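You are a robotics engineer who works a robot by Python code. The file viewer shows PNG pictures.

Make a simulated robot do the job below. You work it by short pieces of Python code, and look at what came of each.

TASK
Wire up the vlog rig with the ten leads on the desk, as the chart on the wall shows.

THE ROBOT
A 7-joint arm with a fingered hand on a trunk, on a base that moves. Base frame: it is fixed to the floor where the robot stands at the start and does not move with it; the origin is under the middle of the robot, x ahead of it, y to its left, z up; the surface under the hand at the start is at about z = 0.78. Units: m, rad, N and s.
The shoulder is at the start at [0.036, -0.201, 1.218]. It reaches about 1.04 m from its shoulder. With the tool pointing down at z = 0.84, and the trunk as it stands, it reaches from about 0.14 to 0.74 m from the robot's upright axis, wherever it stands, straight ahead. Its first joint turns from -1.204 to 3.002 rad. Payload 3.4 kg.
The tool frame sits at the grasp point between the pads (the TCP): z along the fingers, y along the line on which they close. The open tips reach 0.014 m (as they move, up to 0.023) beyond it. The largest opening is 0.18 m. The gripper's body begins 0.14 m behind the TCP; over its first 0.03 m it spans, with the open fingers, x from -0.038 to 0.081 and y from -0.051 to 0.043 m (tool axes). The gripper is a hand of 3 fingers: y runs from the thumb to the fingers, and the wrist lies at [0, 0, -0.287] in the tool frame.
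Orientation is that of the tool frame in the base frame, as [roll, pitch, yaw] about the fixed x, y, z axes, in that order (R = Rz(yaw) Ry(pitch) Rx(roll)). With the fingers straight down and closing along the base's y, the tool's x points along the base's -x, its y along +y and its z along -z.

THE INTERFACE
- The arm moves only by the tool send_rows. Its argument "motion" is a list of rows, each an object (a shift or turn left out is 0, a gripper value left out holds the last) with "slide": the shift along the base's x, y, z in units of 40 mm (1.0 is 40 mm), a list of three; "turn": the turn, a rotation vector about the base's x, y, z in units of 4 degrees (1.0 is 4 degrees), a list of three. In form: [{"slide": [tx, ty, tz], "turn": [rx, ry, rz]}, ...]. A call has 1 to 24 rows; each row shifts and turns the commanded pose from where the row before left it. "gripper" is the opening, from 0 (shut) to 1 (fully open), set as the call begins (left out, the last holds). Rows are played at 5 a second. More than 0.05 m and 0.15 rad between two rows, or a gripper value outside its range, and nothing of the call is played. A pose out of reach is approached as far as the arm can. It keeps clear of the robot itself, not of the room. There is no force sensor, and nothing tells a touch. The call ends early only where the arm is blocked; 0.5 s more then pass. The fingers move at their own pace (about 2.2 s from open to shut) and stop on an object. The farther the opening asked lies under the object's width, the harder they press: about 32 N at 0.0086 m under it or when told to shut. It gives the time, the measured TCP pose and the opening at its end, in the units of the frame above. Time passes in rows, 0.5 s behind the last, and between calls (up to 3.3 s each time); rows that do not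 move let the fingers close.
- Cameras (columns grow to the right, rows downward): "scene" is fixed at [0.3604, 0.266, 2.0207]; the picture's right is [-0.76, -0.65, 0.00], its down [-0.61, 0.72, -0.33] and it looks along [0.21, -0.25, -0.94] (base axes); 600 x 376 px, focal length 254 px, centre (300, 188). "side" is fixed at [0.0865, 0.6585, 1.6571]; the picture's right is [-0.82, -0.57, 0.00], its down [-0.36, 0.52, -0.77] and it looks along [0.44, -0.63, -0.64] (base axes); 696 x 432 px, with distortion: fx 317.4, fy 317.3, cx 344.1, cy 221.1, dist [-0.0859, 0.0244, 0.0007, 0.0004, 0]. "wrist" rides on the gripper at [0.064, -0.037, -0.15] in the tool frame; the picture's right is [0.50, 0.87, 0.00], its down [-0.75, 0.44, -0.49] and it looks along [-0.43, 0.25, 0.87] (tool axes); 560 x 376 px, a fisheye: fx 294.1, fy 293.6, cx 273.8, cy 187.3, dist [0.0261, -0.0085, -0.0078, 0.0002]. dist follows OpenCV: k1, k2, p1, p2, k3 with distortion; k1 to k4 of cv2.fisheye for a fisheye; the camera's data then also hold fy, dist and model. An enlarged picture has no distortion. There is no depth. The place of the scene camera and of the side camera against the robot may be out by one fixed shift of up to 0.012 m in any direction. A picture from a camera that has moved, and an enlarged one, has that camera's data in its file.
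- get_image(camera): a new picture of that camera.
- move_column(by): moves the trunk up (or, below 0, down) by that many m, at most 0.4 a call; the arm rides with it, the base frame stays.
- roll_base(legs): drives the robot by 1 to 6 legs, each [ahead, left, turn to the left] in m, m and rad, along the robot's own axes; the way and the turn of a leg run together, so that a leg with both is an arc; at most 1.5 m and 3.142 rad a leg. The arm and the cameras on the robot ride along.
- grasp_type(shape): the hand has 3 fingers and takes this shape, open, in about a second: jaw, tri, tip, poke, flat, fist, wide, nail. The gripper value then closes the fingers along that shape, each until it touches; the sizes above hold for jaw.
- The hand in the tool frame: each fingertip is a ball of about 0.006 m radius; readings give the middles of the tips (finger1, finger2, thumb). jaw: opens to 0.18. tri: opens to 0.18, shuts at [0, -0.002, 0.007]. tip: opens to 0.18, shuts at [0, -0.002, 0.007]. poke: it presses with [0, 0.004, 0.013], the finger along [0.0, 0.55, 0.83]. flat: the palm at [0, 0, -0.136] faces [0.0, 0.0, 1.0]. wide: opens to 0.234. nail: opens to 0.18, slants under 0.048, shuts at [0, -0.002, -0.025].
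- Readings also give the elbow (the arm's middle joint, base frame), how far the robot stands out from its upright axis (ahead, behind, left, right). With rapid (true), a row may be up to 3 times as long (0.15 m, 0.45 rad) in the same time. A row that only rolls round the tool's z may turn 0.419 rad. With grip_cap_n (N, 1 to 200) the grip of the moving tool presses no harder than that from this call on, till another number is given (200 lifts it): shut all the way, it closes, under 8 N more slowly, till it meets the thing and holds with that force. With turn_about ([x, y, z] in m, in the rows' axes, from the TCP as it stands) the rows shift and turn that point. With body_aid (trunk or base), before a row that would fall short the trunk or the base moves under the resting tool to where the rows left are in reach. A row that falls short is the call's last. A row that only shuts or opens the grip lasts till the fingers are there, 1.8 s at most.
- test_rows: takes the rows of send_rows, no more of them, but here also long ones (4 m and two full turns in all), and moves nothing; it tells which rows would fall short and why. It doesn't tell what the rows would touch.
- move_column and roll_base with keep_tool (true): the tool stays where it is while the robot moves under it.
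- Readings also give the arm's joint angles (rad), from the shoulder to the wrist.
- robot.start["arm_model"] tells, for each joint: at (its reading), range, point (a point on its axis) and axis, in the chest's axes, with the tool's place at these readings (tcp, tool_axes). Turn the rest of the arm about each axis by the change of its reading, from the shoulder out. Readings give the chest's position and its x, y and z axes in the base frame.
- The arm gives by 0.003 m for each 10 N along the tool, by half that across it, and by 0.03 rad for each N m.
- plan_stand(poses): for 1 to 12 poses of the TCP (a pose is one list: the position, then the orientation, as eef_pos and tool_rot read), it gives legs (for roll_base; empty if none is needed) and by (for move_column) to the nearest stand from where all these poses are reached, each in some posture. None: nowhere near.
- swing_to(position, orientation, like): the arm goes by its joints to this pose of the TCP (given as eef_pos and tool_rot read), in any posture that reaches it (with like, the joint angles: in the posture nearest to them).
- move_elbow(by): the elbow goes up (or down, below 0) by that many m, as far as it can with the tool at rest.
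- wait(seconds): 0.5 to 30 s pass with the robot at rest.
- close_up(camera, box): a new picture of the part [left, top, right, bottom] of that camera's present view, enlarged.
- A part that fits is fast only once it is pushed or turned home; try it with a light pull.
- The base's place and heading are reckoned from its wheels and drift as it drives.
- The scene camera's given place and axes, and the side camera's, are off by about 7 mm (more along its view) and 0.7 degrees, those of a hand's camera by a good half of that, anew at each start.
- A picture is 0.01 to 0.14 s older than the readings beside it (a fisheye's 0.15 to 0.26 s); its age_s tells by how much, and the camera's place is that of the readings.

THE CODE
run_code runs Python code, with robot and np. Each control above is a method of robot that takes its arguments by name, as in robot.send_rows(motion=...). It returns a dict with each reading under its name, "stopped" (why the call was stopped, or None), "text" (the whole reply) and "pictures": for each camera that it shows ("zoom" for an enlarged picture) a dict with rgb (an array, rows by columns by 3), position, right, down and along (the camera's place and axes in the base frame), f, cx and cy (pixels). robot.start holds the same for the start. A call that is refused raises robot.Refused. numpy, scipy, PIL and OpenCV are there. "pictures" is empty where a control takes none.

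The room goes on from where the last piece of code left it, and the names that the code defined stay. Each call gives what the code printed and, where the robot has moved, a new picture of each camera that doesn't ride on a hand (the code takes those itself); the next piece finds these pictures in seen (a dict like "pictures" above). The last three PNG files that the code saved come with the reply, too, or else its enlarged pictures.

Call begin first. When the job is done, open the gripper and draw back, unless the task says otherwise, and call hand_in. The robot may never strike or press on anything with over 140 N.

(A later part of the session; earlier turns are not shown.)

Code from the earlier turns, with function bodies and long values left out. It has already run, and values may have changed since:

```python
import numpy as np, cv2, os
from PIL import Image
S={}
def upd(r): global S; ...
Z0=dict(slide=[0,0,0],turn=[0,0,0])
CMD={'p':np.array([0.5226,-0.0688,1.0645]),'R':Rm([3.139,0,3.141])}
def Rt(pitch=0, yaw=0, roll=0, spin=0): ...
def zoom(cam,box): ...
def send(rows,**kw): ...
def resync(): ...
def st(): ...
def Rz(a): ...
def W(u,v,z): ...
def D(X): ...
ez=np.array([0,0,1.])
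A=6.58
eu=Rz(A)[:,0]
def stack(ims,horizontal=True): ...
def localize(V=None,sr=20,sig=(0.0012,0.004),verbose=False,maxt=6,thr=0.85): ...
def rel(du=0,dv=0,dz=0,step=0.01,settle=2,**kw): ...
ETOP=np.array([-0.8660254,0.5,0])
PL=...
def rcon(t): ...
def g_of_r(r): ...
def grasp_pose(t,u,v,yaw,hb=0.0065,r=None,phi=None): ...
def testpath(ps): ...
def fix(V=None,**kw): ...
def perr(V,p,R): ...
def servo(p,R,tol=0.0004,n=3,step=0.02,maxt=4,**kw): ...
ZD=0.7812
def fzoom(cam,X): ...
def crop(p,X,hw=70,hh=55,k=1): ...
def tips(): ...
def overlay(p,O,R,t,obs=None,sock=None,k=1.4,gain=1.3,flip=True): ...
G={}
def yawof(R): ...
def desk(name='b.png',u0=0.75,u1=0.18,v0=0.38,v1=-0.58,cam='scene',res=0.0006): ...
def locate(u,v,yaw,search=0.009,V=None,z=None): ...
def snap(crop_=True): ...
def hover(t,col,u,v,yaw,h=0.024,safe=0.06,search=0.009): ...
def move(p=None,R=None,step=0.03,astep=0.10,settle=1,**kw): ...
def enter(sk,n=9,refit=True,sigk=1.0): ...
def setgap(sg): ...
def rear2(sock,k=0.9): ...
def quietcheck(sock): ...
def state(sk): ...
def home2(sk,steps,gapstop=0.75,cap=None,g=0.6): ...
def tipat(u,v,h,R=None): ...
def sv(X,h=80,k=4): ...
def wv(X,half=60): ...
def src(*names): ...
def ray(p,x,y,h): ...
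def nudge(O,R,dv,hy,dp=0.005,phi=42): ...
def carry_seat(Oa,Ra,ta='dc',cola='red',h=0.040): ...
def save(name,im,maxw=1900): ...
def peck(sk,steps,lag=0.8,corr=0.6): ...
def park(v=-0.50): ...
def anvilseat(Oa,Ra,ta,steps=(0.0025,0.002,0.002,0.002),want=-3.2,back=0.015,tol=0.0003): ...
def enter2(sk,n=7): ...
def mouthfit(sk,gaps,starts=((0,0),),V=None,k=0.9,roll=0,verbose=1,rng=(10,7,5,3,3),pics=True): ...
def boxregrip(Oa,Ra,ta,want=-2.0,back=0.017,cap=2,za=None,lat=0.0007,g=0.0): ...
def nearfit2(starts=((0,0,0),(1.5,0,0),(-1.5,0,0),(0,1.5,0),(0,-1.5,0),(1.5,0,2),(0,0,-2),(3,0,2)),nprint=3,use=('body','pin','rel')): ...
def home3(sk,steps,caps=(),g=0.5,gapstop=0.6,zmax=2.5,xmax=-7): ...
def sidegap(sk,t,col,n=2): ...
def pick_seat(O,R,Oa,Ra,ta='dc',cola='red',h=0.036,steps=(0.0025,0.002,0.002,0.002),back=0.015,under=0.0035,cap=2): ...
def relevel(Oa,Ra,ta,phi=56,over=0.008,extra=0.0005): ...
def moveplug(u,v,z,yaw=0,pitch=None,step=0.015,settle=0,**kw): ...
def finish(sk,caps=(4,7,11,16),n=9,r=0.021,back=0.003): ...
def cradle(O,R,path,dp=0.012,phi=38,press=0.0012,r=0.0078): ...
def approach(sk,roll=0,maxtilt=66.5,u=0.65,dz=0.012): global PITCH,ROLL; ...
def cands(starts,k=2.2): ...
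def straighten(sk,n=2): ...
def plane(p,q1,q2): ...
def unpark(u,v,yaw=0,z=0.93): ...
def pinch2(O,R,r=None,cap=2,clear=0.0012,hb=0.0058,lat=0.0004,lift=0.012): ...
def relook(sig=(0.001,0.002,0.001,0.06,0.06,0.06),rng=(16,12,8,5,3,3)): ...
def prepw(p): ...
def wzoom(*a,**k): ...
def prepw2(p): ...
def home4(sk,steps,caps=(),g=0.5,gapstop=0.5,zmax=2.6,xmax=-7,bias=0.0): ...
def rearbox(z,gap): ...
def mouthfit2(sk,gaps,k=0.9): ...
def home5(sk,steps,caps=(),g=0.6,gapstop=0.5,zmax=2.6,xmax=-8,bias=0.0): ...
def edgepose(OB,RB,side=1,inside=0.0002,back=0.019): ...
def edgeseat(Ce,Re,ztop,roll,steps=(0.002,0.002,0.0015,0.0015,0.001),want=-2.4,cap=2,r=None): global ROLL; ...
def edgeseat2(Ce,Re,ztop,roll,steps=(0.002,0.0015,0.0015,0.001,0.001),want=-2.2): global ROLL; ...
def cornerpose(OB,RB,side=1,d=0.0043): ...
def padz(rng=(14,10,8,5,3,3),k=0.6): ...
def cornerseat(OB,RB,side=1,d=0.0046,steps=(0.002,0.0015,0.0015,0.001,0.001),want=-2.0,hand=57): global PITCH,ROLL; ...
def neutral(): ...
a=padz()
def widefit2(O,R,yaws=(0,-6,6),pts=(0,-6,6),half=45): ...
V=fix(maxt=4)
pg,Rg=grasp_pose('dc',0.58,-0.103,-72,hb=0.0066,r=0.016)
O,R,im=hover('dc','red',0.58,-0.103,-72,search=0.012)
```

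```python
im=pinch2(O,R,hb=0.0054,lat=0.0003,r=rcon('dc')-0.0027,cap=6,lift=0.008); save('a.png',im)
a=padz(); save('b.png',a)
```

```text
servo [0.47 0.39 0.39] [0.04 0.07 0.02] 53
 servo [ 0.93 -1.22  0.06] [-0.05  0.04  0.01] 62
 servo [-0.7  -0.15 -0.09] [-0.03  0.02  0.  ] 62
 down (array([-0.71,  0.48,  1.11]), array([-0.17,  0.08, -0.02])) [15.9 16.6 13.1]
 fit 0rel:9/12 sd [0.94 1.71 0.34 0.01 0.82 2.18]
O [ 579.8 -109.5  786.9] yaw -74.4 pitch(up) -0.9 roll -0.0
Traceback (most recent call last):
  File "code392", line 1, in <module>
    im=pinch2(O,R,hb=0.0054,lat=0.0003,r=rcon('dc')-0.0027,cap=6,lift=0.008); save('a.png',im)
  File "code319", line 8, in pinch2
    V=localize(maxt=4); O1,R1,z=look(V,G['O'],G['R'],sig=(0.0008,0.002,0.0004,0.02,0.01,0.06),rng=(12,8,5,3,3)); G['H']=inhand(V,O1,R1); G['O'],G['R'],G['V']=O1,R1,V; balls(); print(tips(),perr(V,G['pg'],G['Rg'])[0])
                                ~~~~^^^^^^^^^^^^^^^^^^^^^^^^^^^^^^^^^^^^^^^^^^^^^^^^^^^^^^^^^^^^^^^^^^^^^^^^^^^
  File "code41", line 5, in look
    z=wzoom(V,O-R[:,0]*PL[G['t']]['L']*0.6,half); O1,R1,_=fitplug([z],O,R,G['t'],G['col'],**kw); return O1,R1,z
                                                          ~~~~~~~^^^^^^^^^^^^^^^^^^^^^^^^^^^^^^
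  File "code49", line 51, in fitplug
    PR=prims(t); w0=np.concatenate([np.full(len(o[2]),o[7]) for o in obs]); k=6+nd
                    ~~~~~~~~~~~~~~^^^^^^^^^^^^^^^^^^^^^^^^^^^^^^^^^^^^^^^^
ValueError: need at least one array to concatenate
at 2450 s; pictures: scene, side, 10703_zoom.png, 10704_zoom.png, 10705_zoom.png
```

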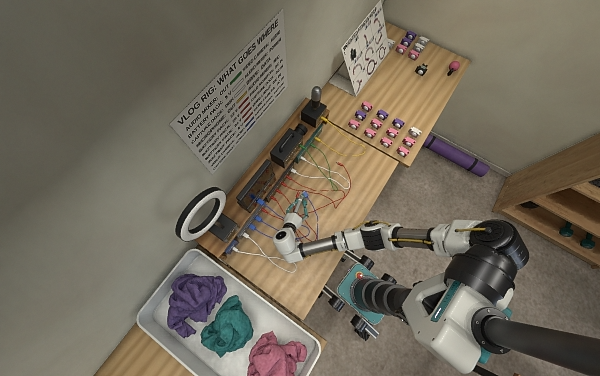

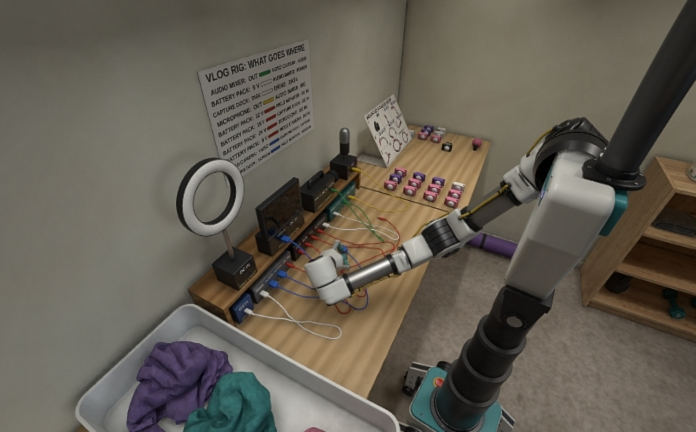

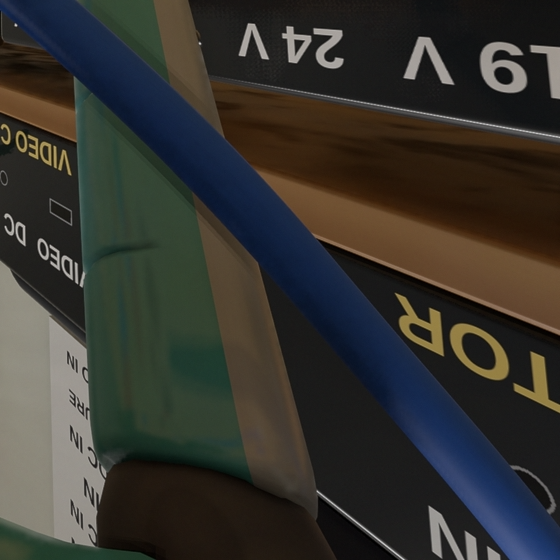

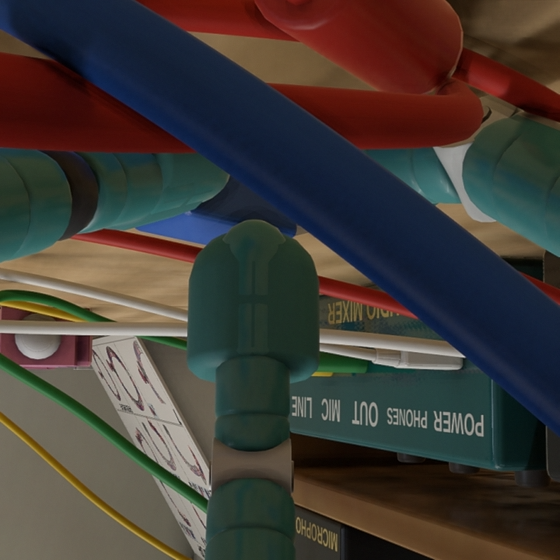

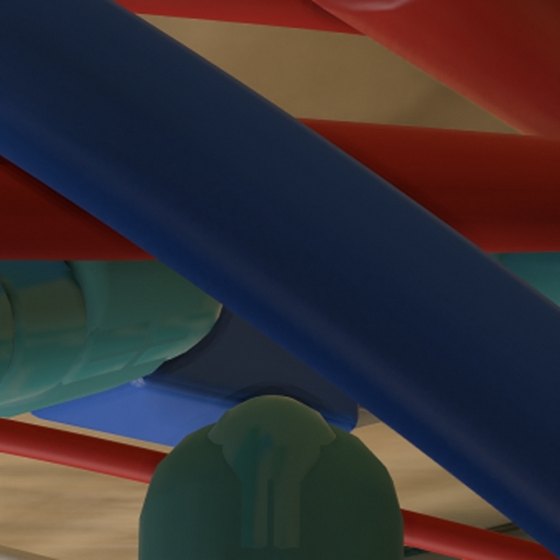

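```python
print(tips(),S['width'],rcon('dc'),PL['dc'])
V=localize(maxt=4); O,R=G['O'],G['R']; z=wzoom(V,O-R[:,0]*0.018,40); a=overlay(z,O,R,'dc',k=0.9,gain=1.4)
zs=crop(fzoom('side',O),O,160,130); b=overlay(zs,O,R,'dc',k=3.5,flip=False)
w=robot.get_image(camera='wrist')['pictures']['wrist']['rgb'][::-1,::-1]
save('a.png',stack([a,b])); save('b.png',cv2.resize(w,None,fx=2,fy=2))
print(perr(V,G['pg'],G['Rg']))
```

```text
[11.6 11.7 12. ] 0.0104 0.013740936466759522 {'kind': 'cyl', 'L': 0.0262, 'w': 0.0118, 'h': 0.0118, 'lp': 0.009, 'pw': 0.0054, 'ph': 0.0054, 'dp': 0.0195, 'r0': 0.0036, 'r1': 0.00263, 'lr': 0.009, 'rc': 0.002, 'rr': 0.0007}
(array([-0.18,  0.49, -0.  ]), array([-0.06,  0.01,  0.01]))
at 2450 s; pictures: a.png, b.png
```

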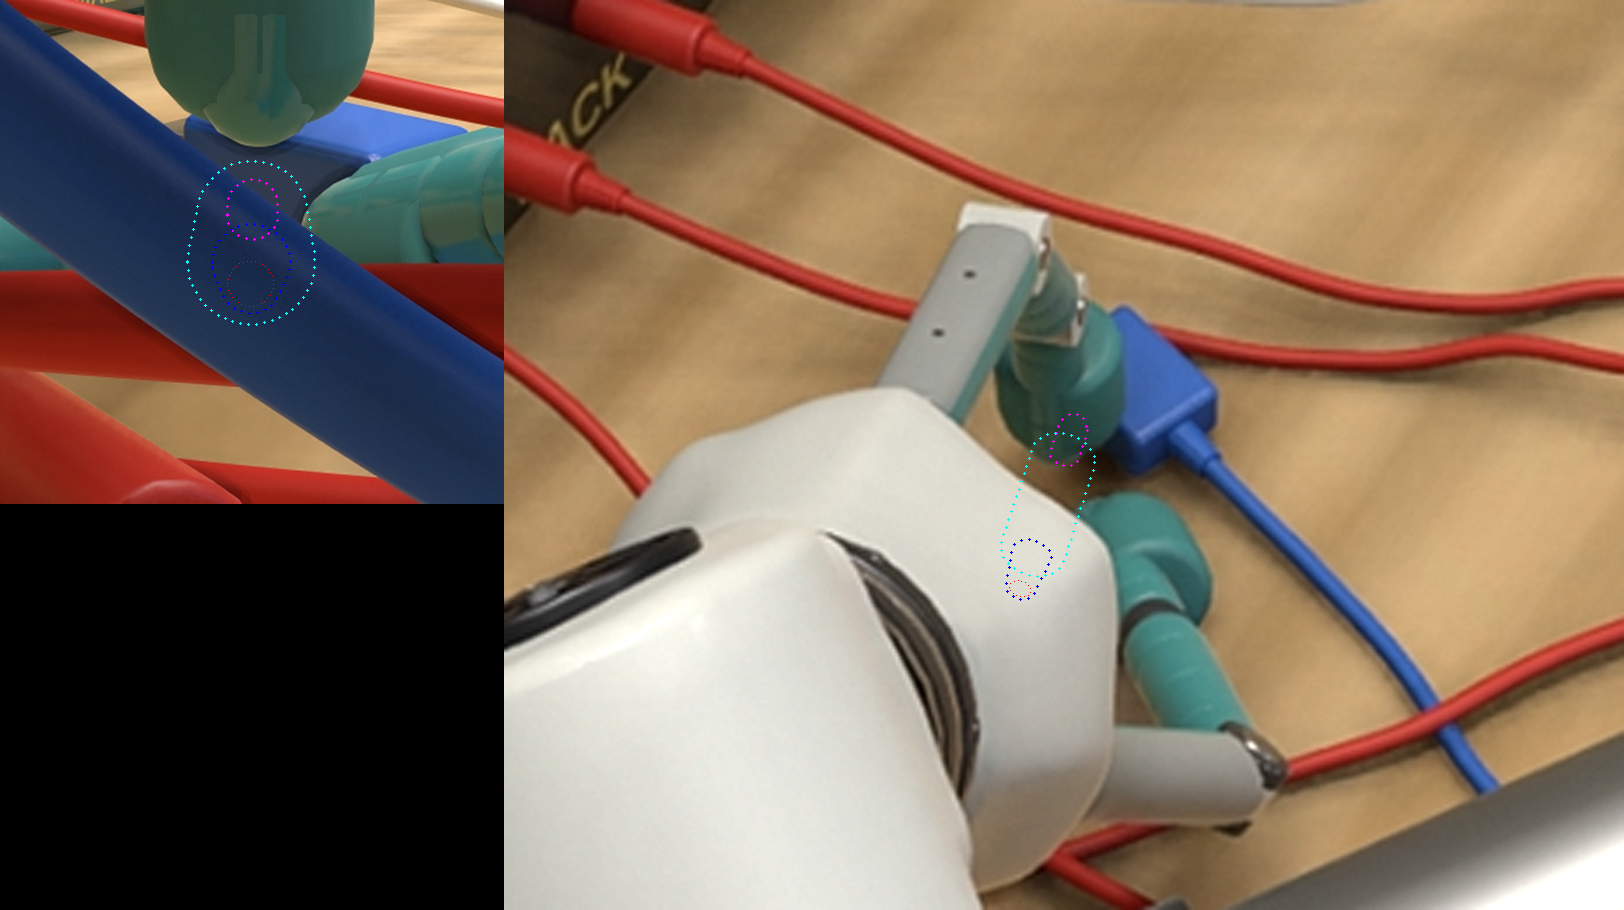

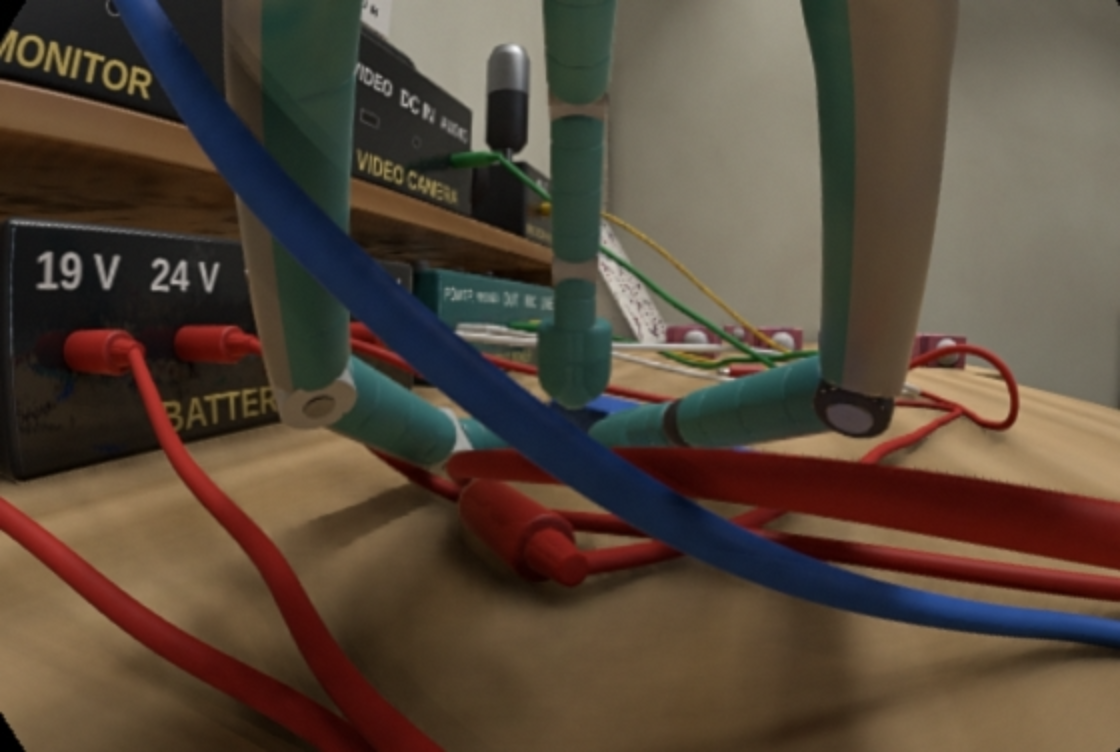

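```python
send([Z0],gripper=g_of_r(0.018),grip_cap_n=3)
a=Rz(A-74)[:,0]
move(CMD['p']-a*0.006+ez*0.012,CMD['R'],step=0.004,settle=0); w1=robot.get_image(camera='wrist')['pictures']['wrist']['rgb'][::-1,::-1]
move(CMD['p']-a*0.008+ez*0.02,CMD['R'],step=0.006,settle=2); w2=robot.get_image(camera='wrist')['pictures']['wrist']['rgb'][::-1,::-1]
move(CMD['p']+ez*0.025,CMD['R'],step=0.01,settle=2); w3=robot.get_image(camera='wrist')['pictures']['wrist']['rgb'][::-1,::-1]
save('a.png',stack([w1,w2,w3]))
```

```text
at 2455 s; pictures: scene, side, a.png
```

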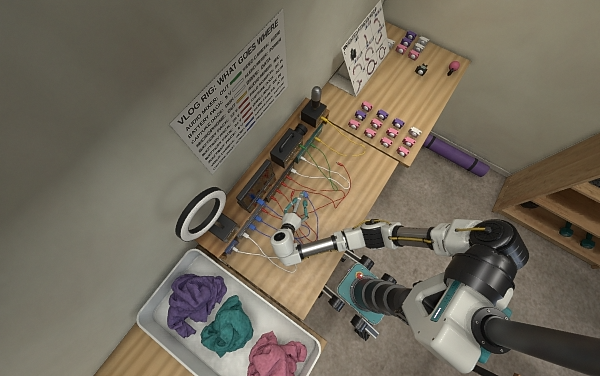

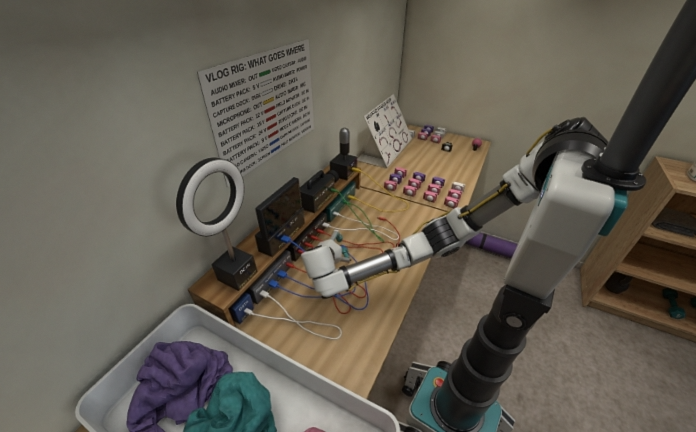

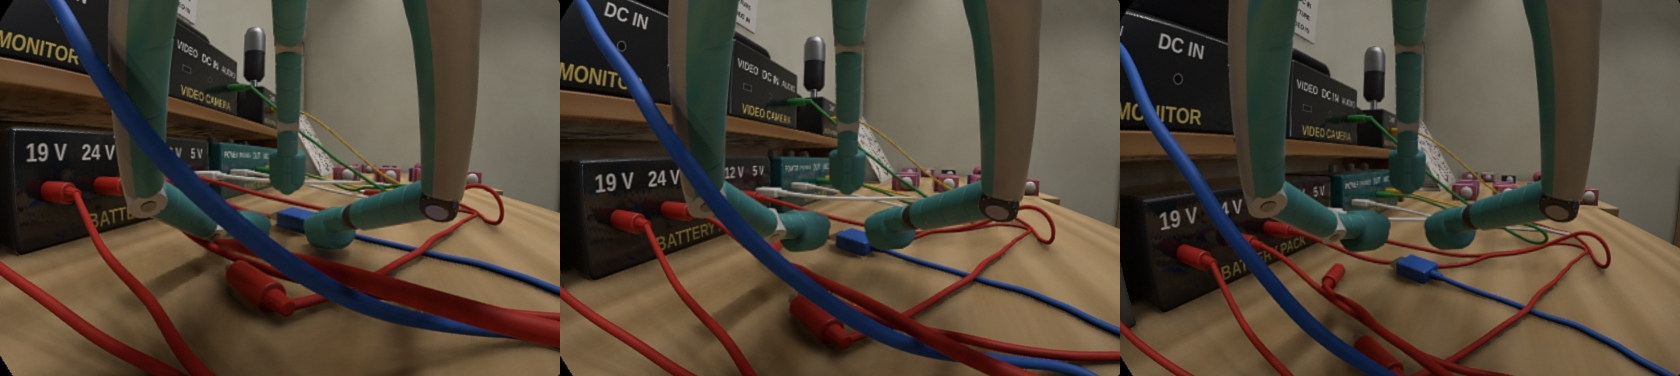

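```python
p=D(CMD['p']); move(W(0.57,p[1],0.92),CMD['R'],settle=0); move(W(0.57,p[1]-0.03,0.94),Rt(55,A-30,0,30),settle=0); print(S['elbow'])
park(-0.48); print(S['elbow']); desk('b.png',v0=0.2,v1=-0.42,u1=0.35,res=0.0004)
```

```text
[0.1168, -0.173, 0.9774]
[0.0427, -0.495, 1.2195]
at 2464 s; pictures: scene, side, b.png
```

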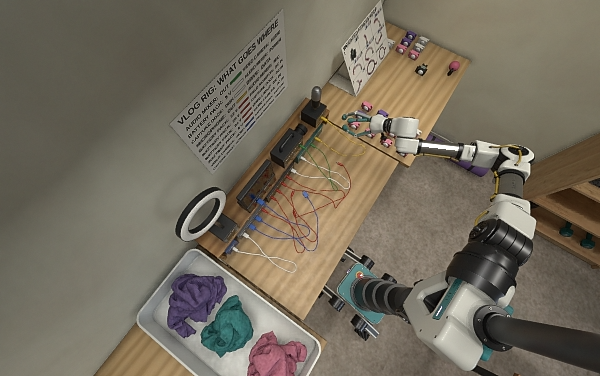

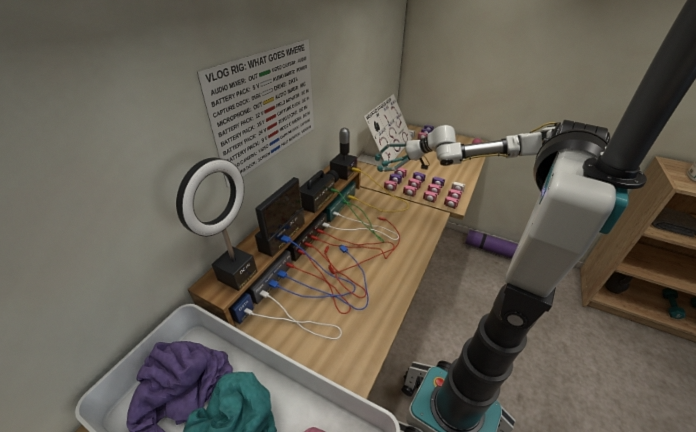

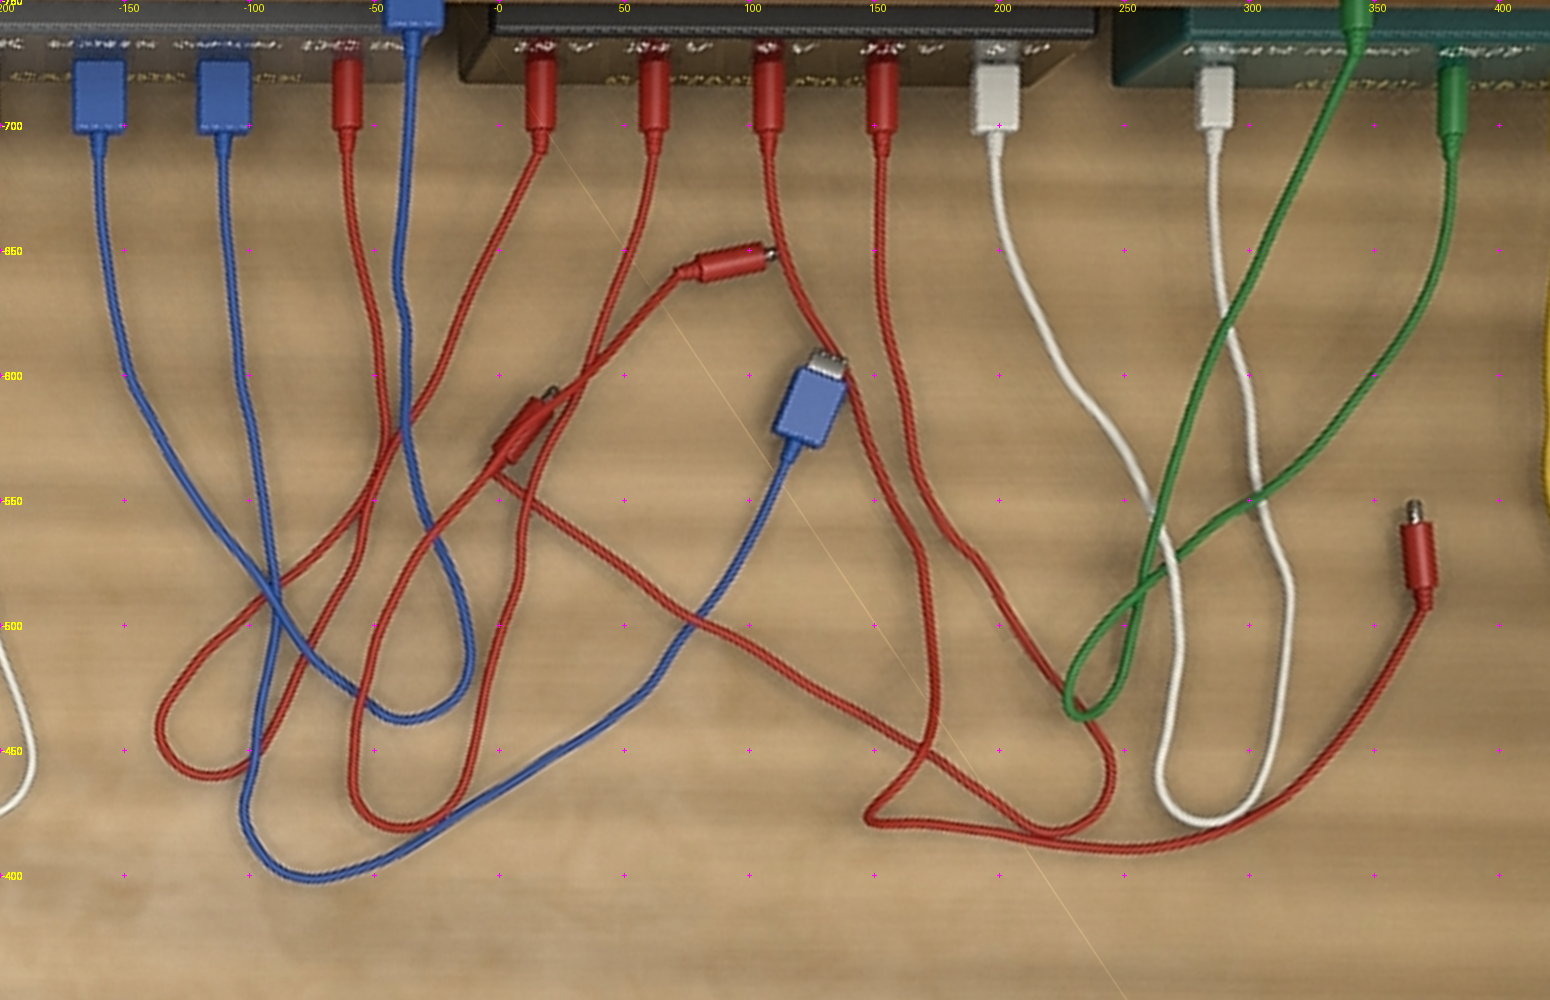

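```python
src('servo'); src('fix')
unpark(0.58,-0.10,yaw=5,z=0.93); V=fix(maxt=4)
def xpose(C,hy,phi=6,hb=0.0064,r=0.0159):
    Rg=Rt(phi,A+hy,0,30); f=Rz(A+hy)[:,0]; c=D(C-f*0.0119)
    return W(c[0],c[1],ZD+hb)-Rg@(-r/2*ETOP+np.array([0,0,0.007])),Rg
send([Z0],gripper=g_of_r(0.021),grip_cap_n=4)
pg,Rg=xpose(W(0.634,-0.094,ZD),10)
print(testpath([(pg+ez*0.08-eu*0.04,Rg),(pg+ez*0.04,Rg),(pg,Rg)]))
move(pg+ez*0.08-eu*0.05,Rg,settle=0); move(pg+ez*0.04-eu*0.02,Rg,step=0.015,settle=3); print(S['elbow'],S['joint angles'])
V=fix(maxt=4); print(V['n']); G.update(t='dc',col='red')
O,R,im=locate(0.637,-0.107,-80,search=0.012,V=V); w=robot.get_image(camera='wrist')['pictures']['wrist']['rgb'][::-1,::-1]; save('a.png',stack([im,cv2.resize(w,None,fx=1.5,fy=1.5)]))
```

```text
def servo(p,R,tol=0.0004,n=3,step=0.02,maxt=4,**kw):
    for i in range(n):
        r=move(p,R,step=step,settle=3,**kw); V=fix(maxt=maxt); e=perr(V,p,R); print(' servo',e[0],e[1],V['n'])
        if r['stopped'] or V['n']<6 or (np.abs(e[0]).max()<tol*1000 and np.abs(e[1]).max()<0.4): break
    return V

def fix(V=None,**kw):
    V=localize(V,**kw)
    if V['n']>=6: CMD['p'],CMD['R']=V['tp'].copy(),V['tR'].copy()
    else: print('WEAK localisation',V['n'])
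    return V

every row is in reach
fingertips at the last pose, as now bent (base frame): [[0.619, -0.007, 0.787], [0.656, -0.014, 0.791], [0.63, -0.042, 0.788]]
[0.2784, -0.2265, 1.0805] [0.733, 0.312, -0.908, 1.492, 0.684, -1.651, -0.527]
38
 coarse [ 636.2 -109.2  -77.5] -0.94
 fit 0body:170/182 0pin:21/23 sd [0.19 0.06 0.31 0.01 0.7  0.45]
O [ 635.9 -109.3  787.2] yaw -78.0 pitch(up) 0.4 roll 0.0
at 2473 s; pictures: scene, side, a.png
```

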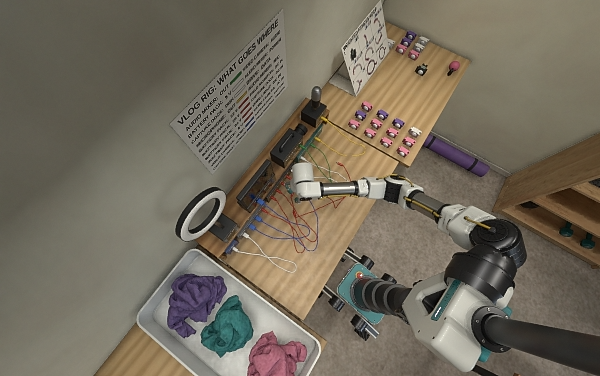

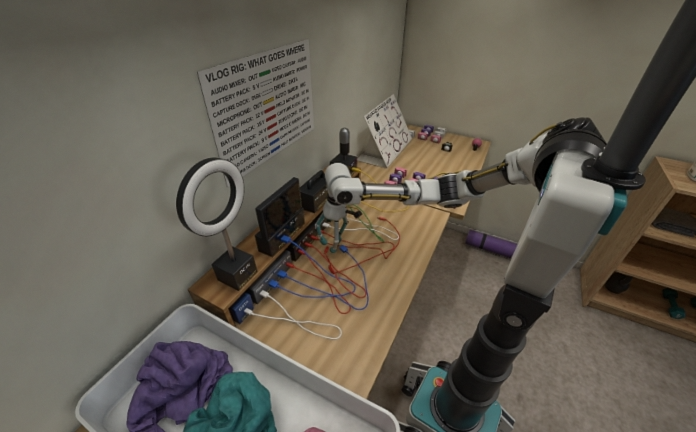

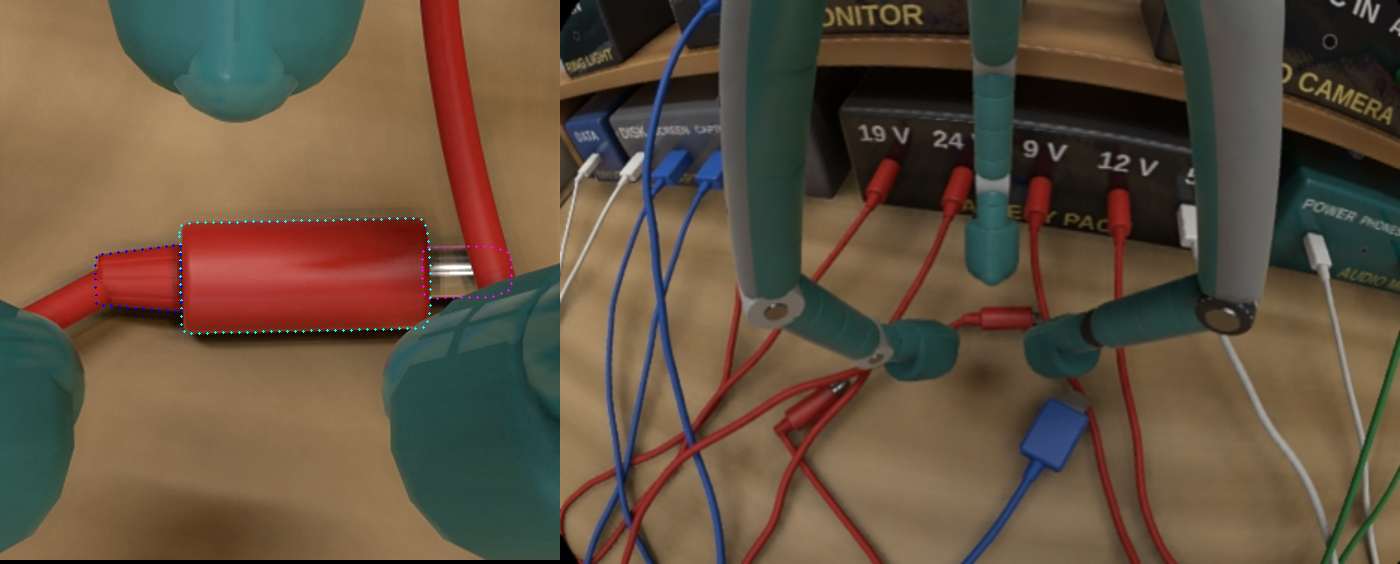

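```python
ch=zoom('side',[190,35,325,175]); Image.fromarray(ch['rgb']).save('c.png')
a=R[:,0]; C=O-a*0.0168; hy=yawof(R)+90
pg,Rg=xpose(C,hy); send([Z0],gripper=g_of_r(0.0195))
V=servo(pg+ez*0.016,Rg,n=2,step=0.01,tol=0.001); s1=snap()
V=servo(pg+ez*0.001,Rg,n=1,step=0.004,tol=0.001); move(pg-ez*0.0005,Rg,settle=2); s2=snap(); V=localize(maxt=4); print(perr(V,pg,Rg))
send([Z0],gripper=g_of_r(0.0125),grip_cap_n=4); send([Z0]*5); s3=snap(); print(tips())
save('a.png',stack([s1,s2,s3]))
```

```text
servo [ 0.65  1.56 -0.69] [ 0.14  0.1  -0.25] 39
 servo [ 0.27 -0.65 -1.18] [-0.2  -0.19  0.23] 40
2476.0 sides [19.9 19.7] top 20.0 z [7.2 7.6 6.5] 0.0275
 servo [0.18 0.05 0.96] [ 0.21  0.26 -0.22] 38
2478.2 sides [19.9 19.7] top 20.0 z [7.2 7.6 6.5] 0.0278
(array([-0.59,  0.26,  0.65]), array([-0.  ,  0.09,  0.14]))
2480.3 sides [13.1 13.6] top 14.5 z [6.  6.3 5.4] 0.0163
[13.1 14.5 13.6]
at 2480 s; pictures: scene, side, c.png, a.png
```

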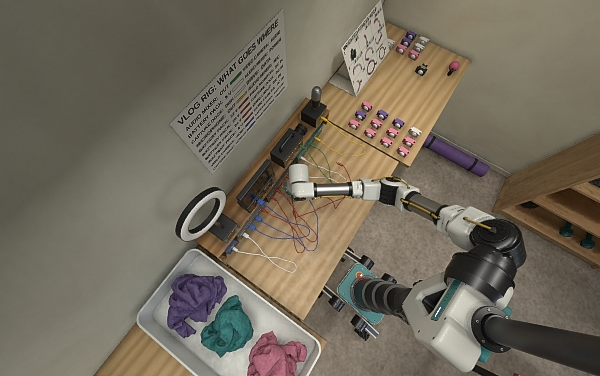

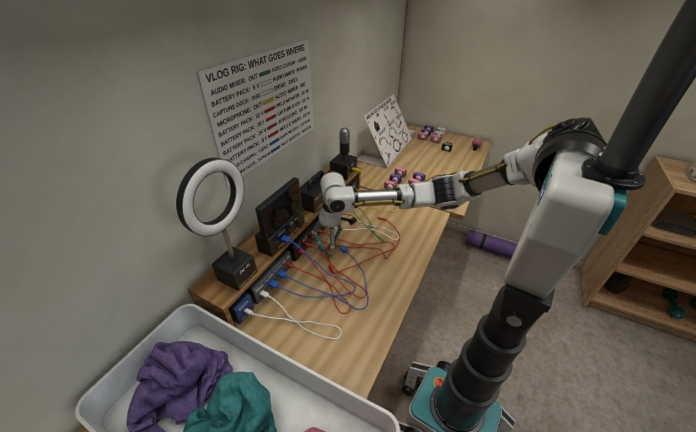

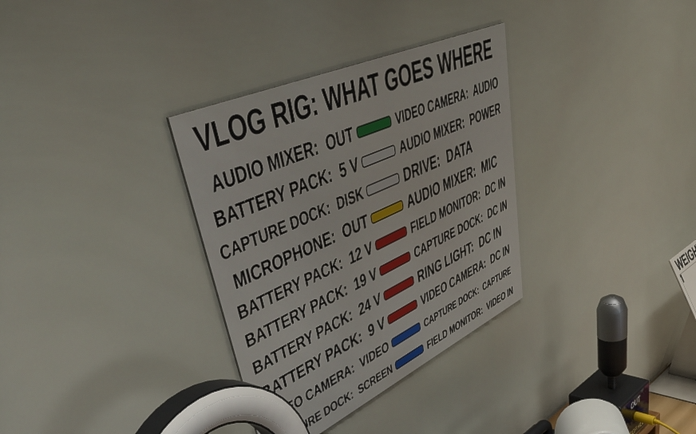

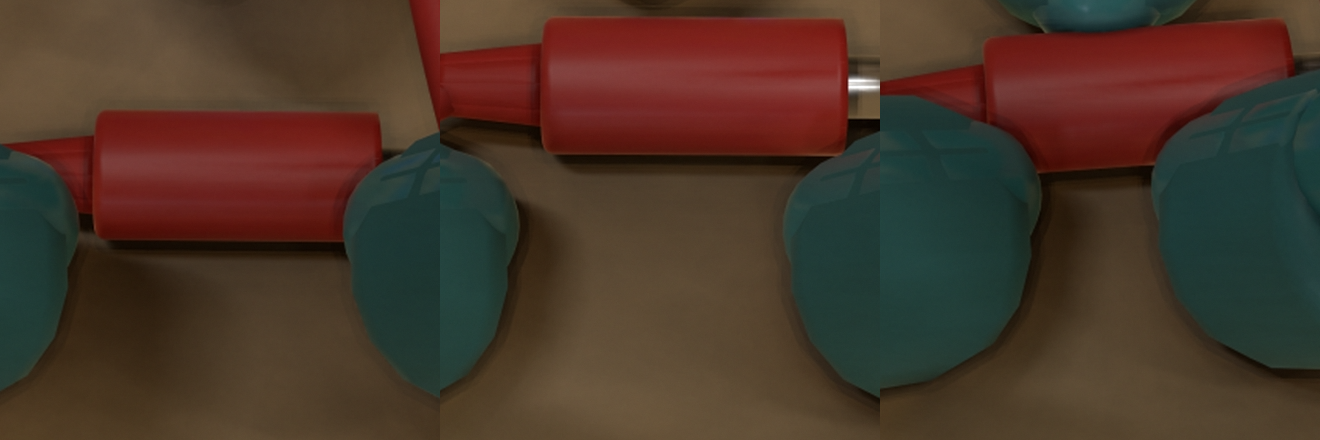

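```python
send([Z0],gripper=g_of_r(0.0105),grip_cap_n=5); send([Z0]*5); s1=snap()
move(CMD['p']-a*0.008+ez*0.001,CMD['R'],step=0.003,settle=0); rel(dz=0.004,step=0.002,settle=0); rel(du=-0.01,dz=0.014,step=0.004,settle=2); s2=snap()
V=fix(maxt=4); w=robot.get_image(camera='wrist')['pictures']['wrist']['rgb'][::-1,::-1]
save('a.png',stack([s1,s2,cv2.resize(w,None,fx=1.5,fy=1.5)]))
```

```text
2481.8 sides [13.1 11.4] top 14.5 z [6.  6.3 5.8] 0.0167
2485.0 sides [11.9 11.4] top 13.0 z [6.2 7.2 5.8] 0.0146
at 2485 s; pictures: scene, side, a.png
```

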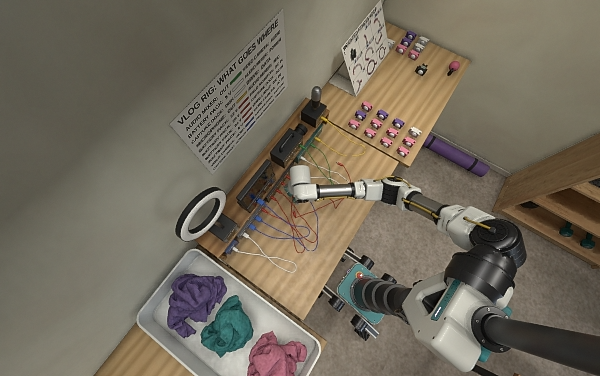

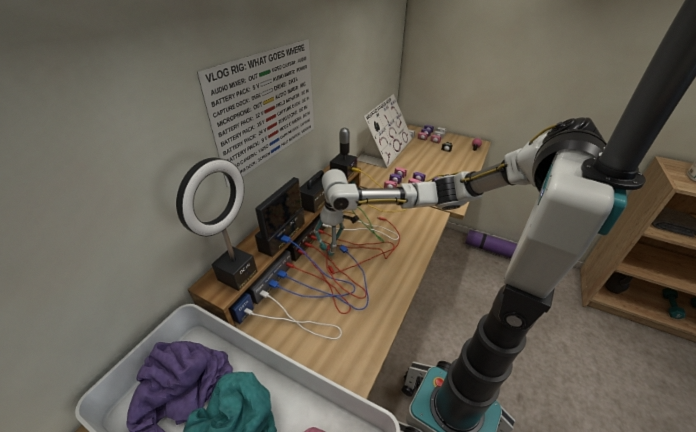

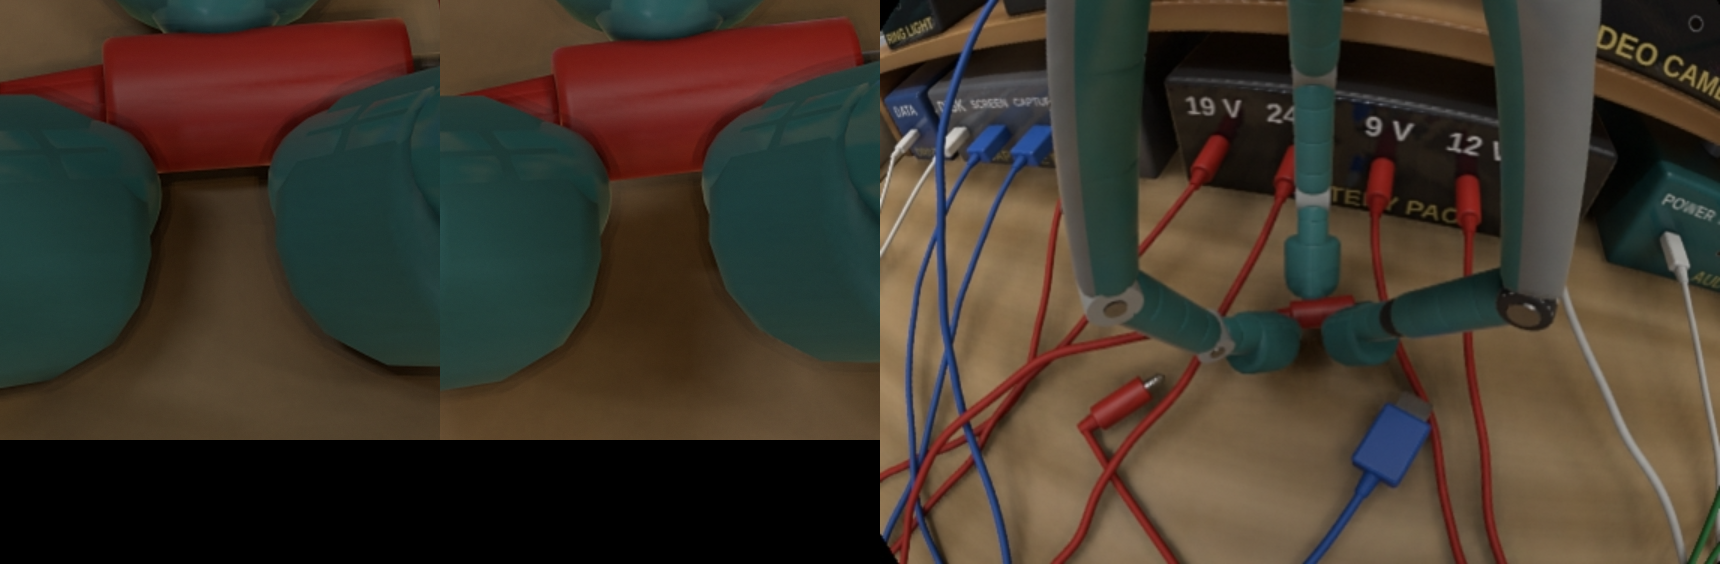

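```python
def xmove(u,v,h,hy,step=0.012,settle=0,phi=6):
    pg,Rg=xpose(W(u,v,ZD),hy,phi=phi); return move(pg+ez*h,Rg,step=step,astep=0.08,settle=settle)
def wr(k=1.0):
    w=robot.get_image(camera='wrist')['pictures']['wrist']['rgb'][::-1,::-1]; return cv2.resize(w,None,fx=k,fy=k)
xmove(0.57,-0.070,0.016,35); s1=snap()
xmove(0.52,-0.058,0.018,55); xmove(0.47,-0.045,0.018,68,settle=2); s2=snap()
save('a.png',stack([s1,s2,wr(1.5)])); print(S['elbow'],S['joint angles'])
```

```text
2486.7 sides [11.9 11.4] top 13.0 z [6.2 7.2 5.8] 0.0155
2489.8 sides [11.9 10.6] top 12.6 z [6.2 6.8 6. ] 0.0159
[0.2285, -0.3071, 1.0757] [0.632, 0.536, -1.105, 1.915, 0.817, -1.602, -1.213]
at 2490 s; pictures: scene, side, a.png
```

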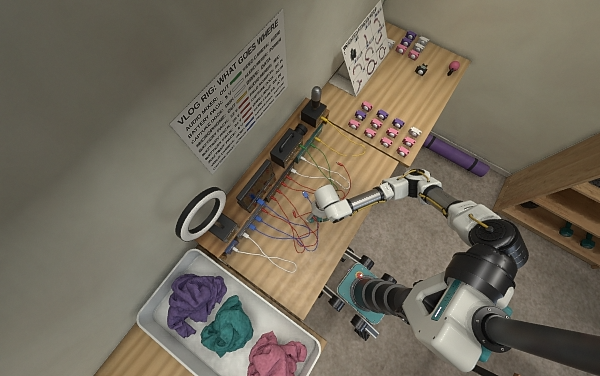

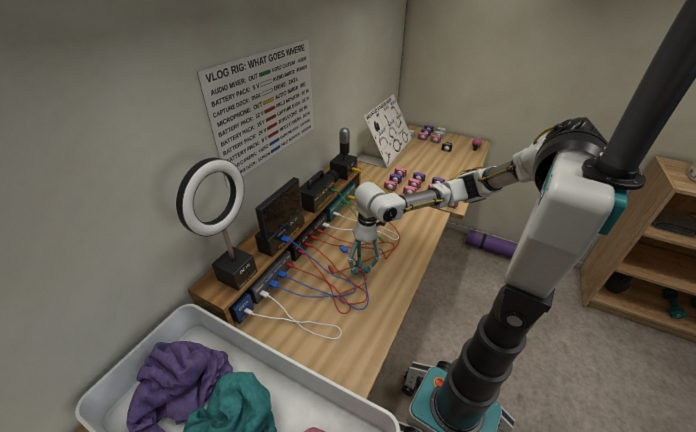

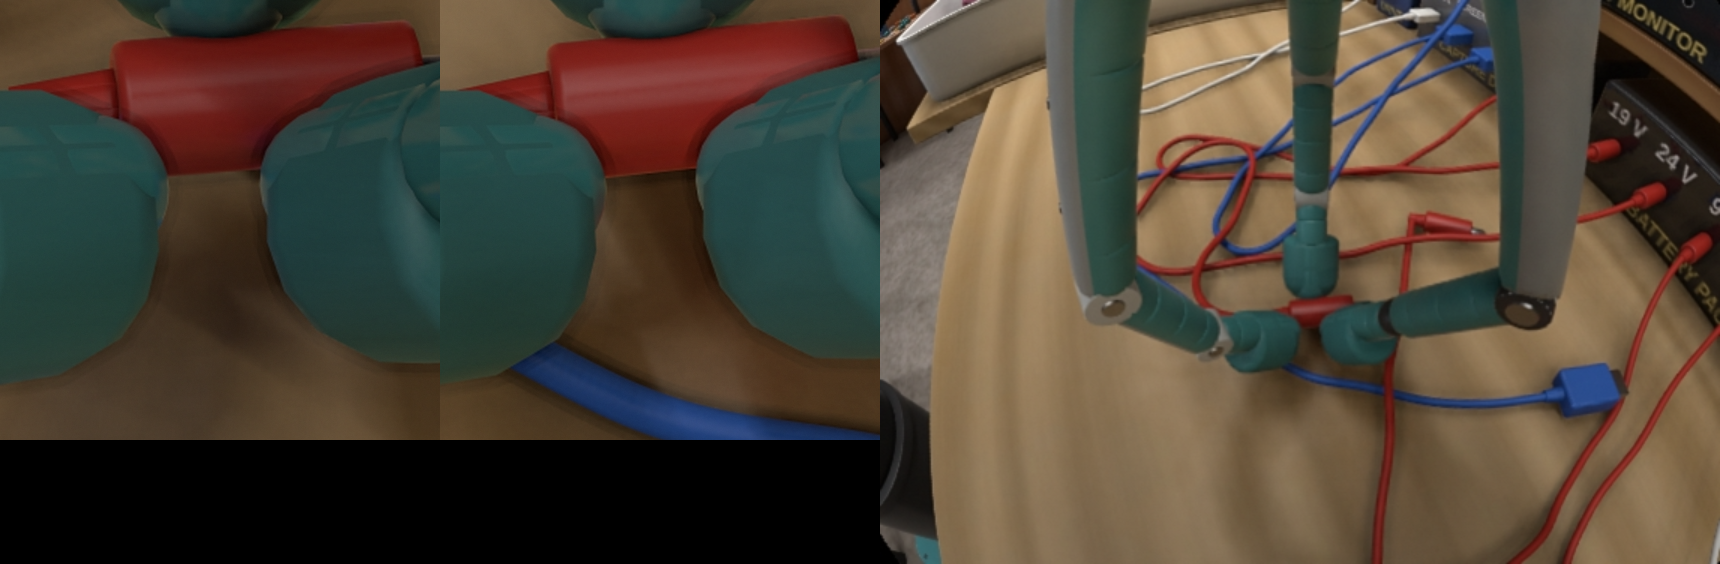

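```python
xmove(0.42,-0.11,0.018,68); xmove(0.41,-0.15,0.018,68,settle=1); a1=wr(1.2)
xmove(0.47,-0.11,0.018,75); xmove(0.555,-0.074,0.014,78,settle=2); s2=snap(); V=fix(maxt=4)
save('a.png',stack([a1,s2,wr(1.2)])); print(S['elbow'],S['joint angles'])
z=zoom('side',[270,200,420,330]); Image.fromarray(z['rgb']).save('b.png')
```

```text
2497.2 sides [11.9 10.6] top 12.4 z [6.2 6.5 6. ] 0.0153
[0.2768, -0.2821, 1.1054] [0.787, 0.469, -1.114, 1.607, 0.937, -1.525, -1.562]
at 2497 s; pictures: scene, side, a.png, b.png
```

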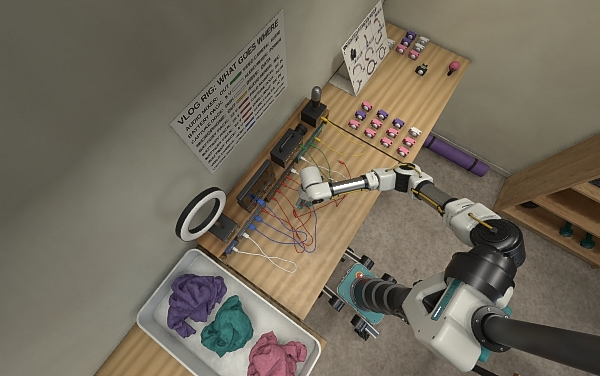

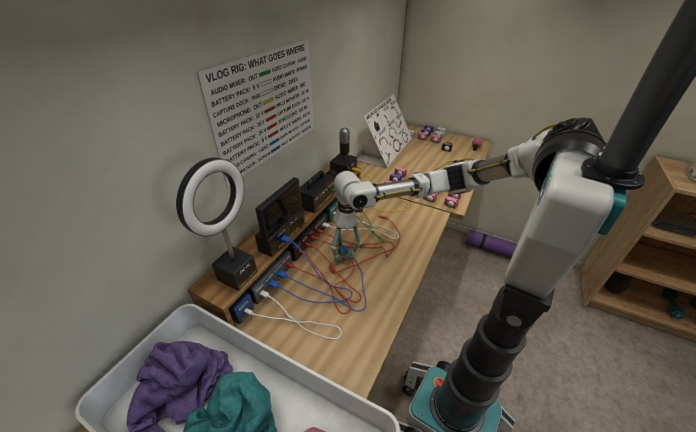

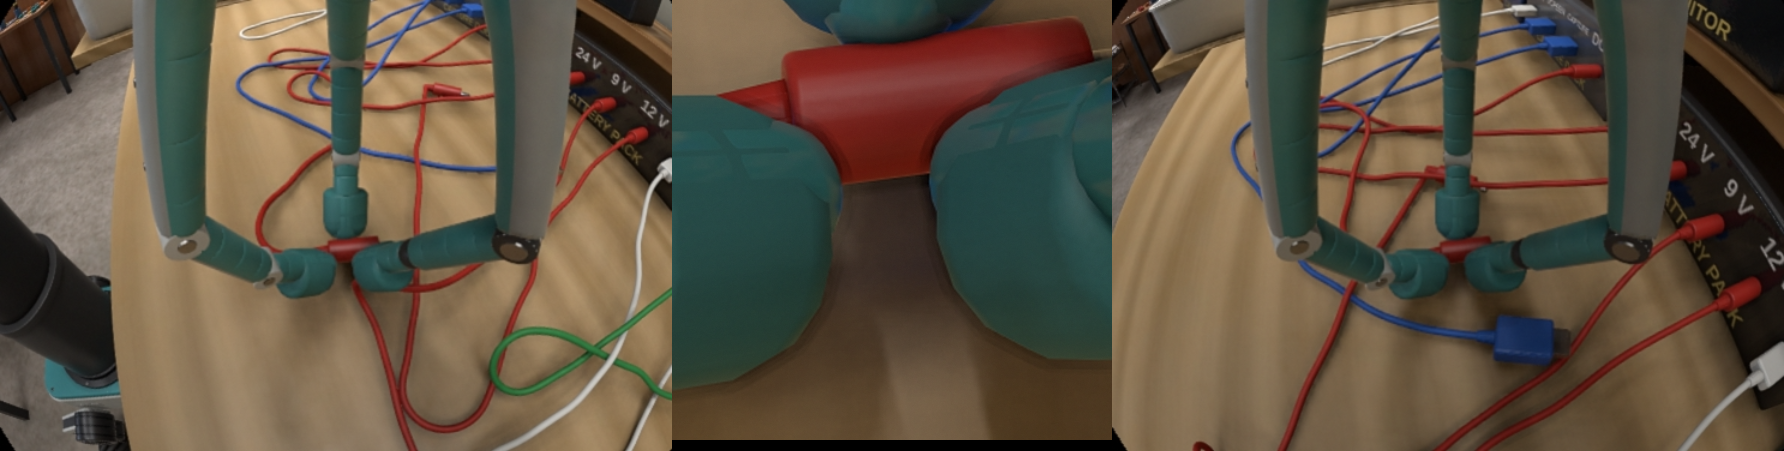

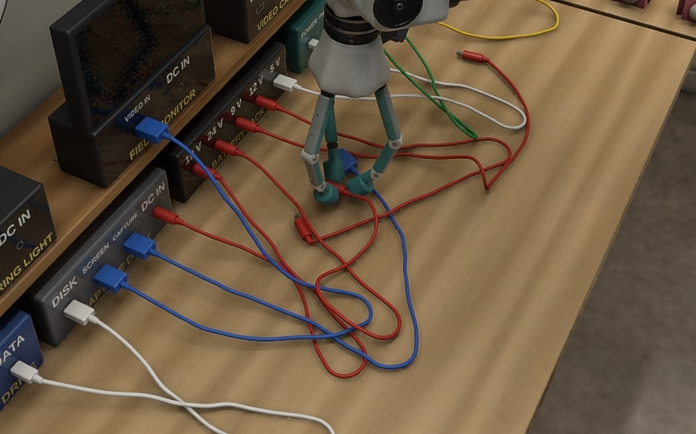

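```python
xmove(0.545,-0.09,0.026,72); xmove(0.545,-0.17,0.026,68); xmove(0.560,-0.205,0.022,66); xmove(0.555,-0.203,0.012,66,settle=2); s2=snap(); V=fix(maxt=4)
save('a.png',stack([s2,wr(1.5)])); print(S['elbow'],S['joint angles'])
z=zoom('side',[290,180,420,310]); Image.fromarray(z['rgb']).save('b.png')
```

```text
2502.2 sides [11.9 11.8] top 12.4 z [6.2 6.5 5.7] 0.0154
[0.2422, -0.3457, 1.1223] [0.744, 0.651, -1.009, 1.599, 0.99, -1.473, -1.555]
at 2502 s; pictures: scene, side, a.png, b.png
```

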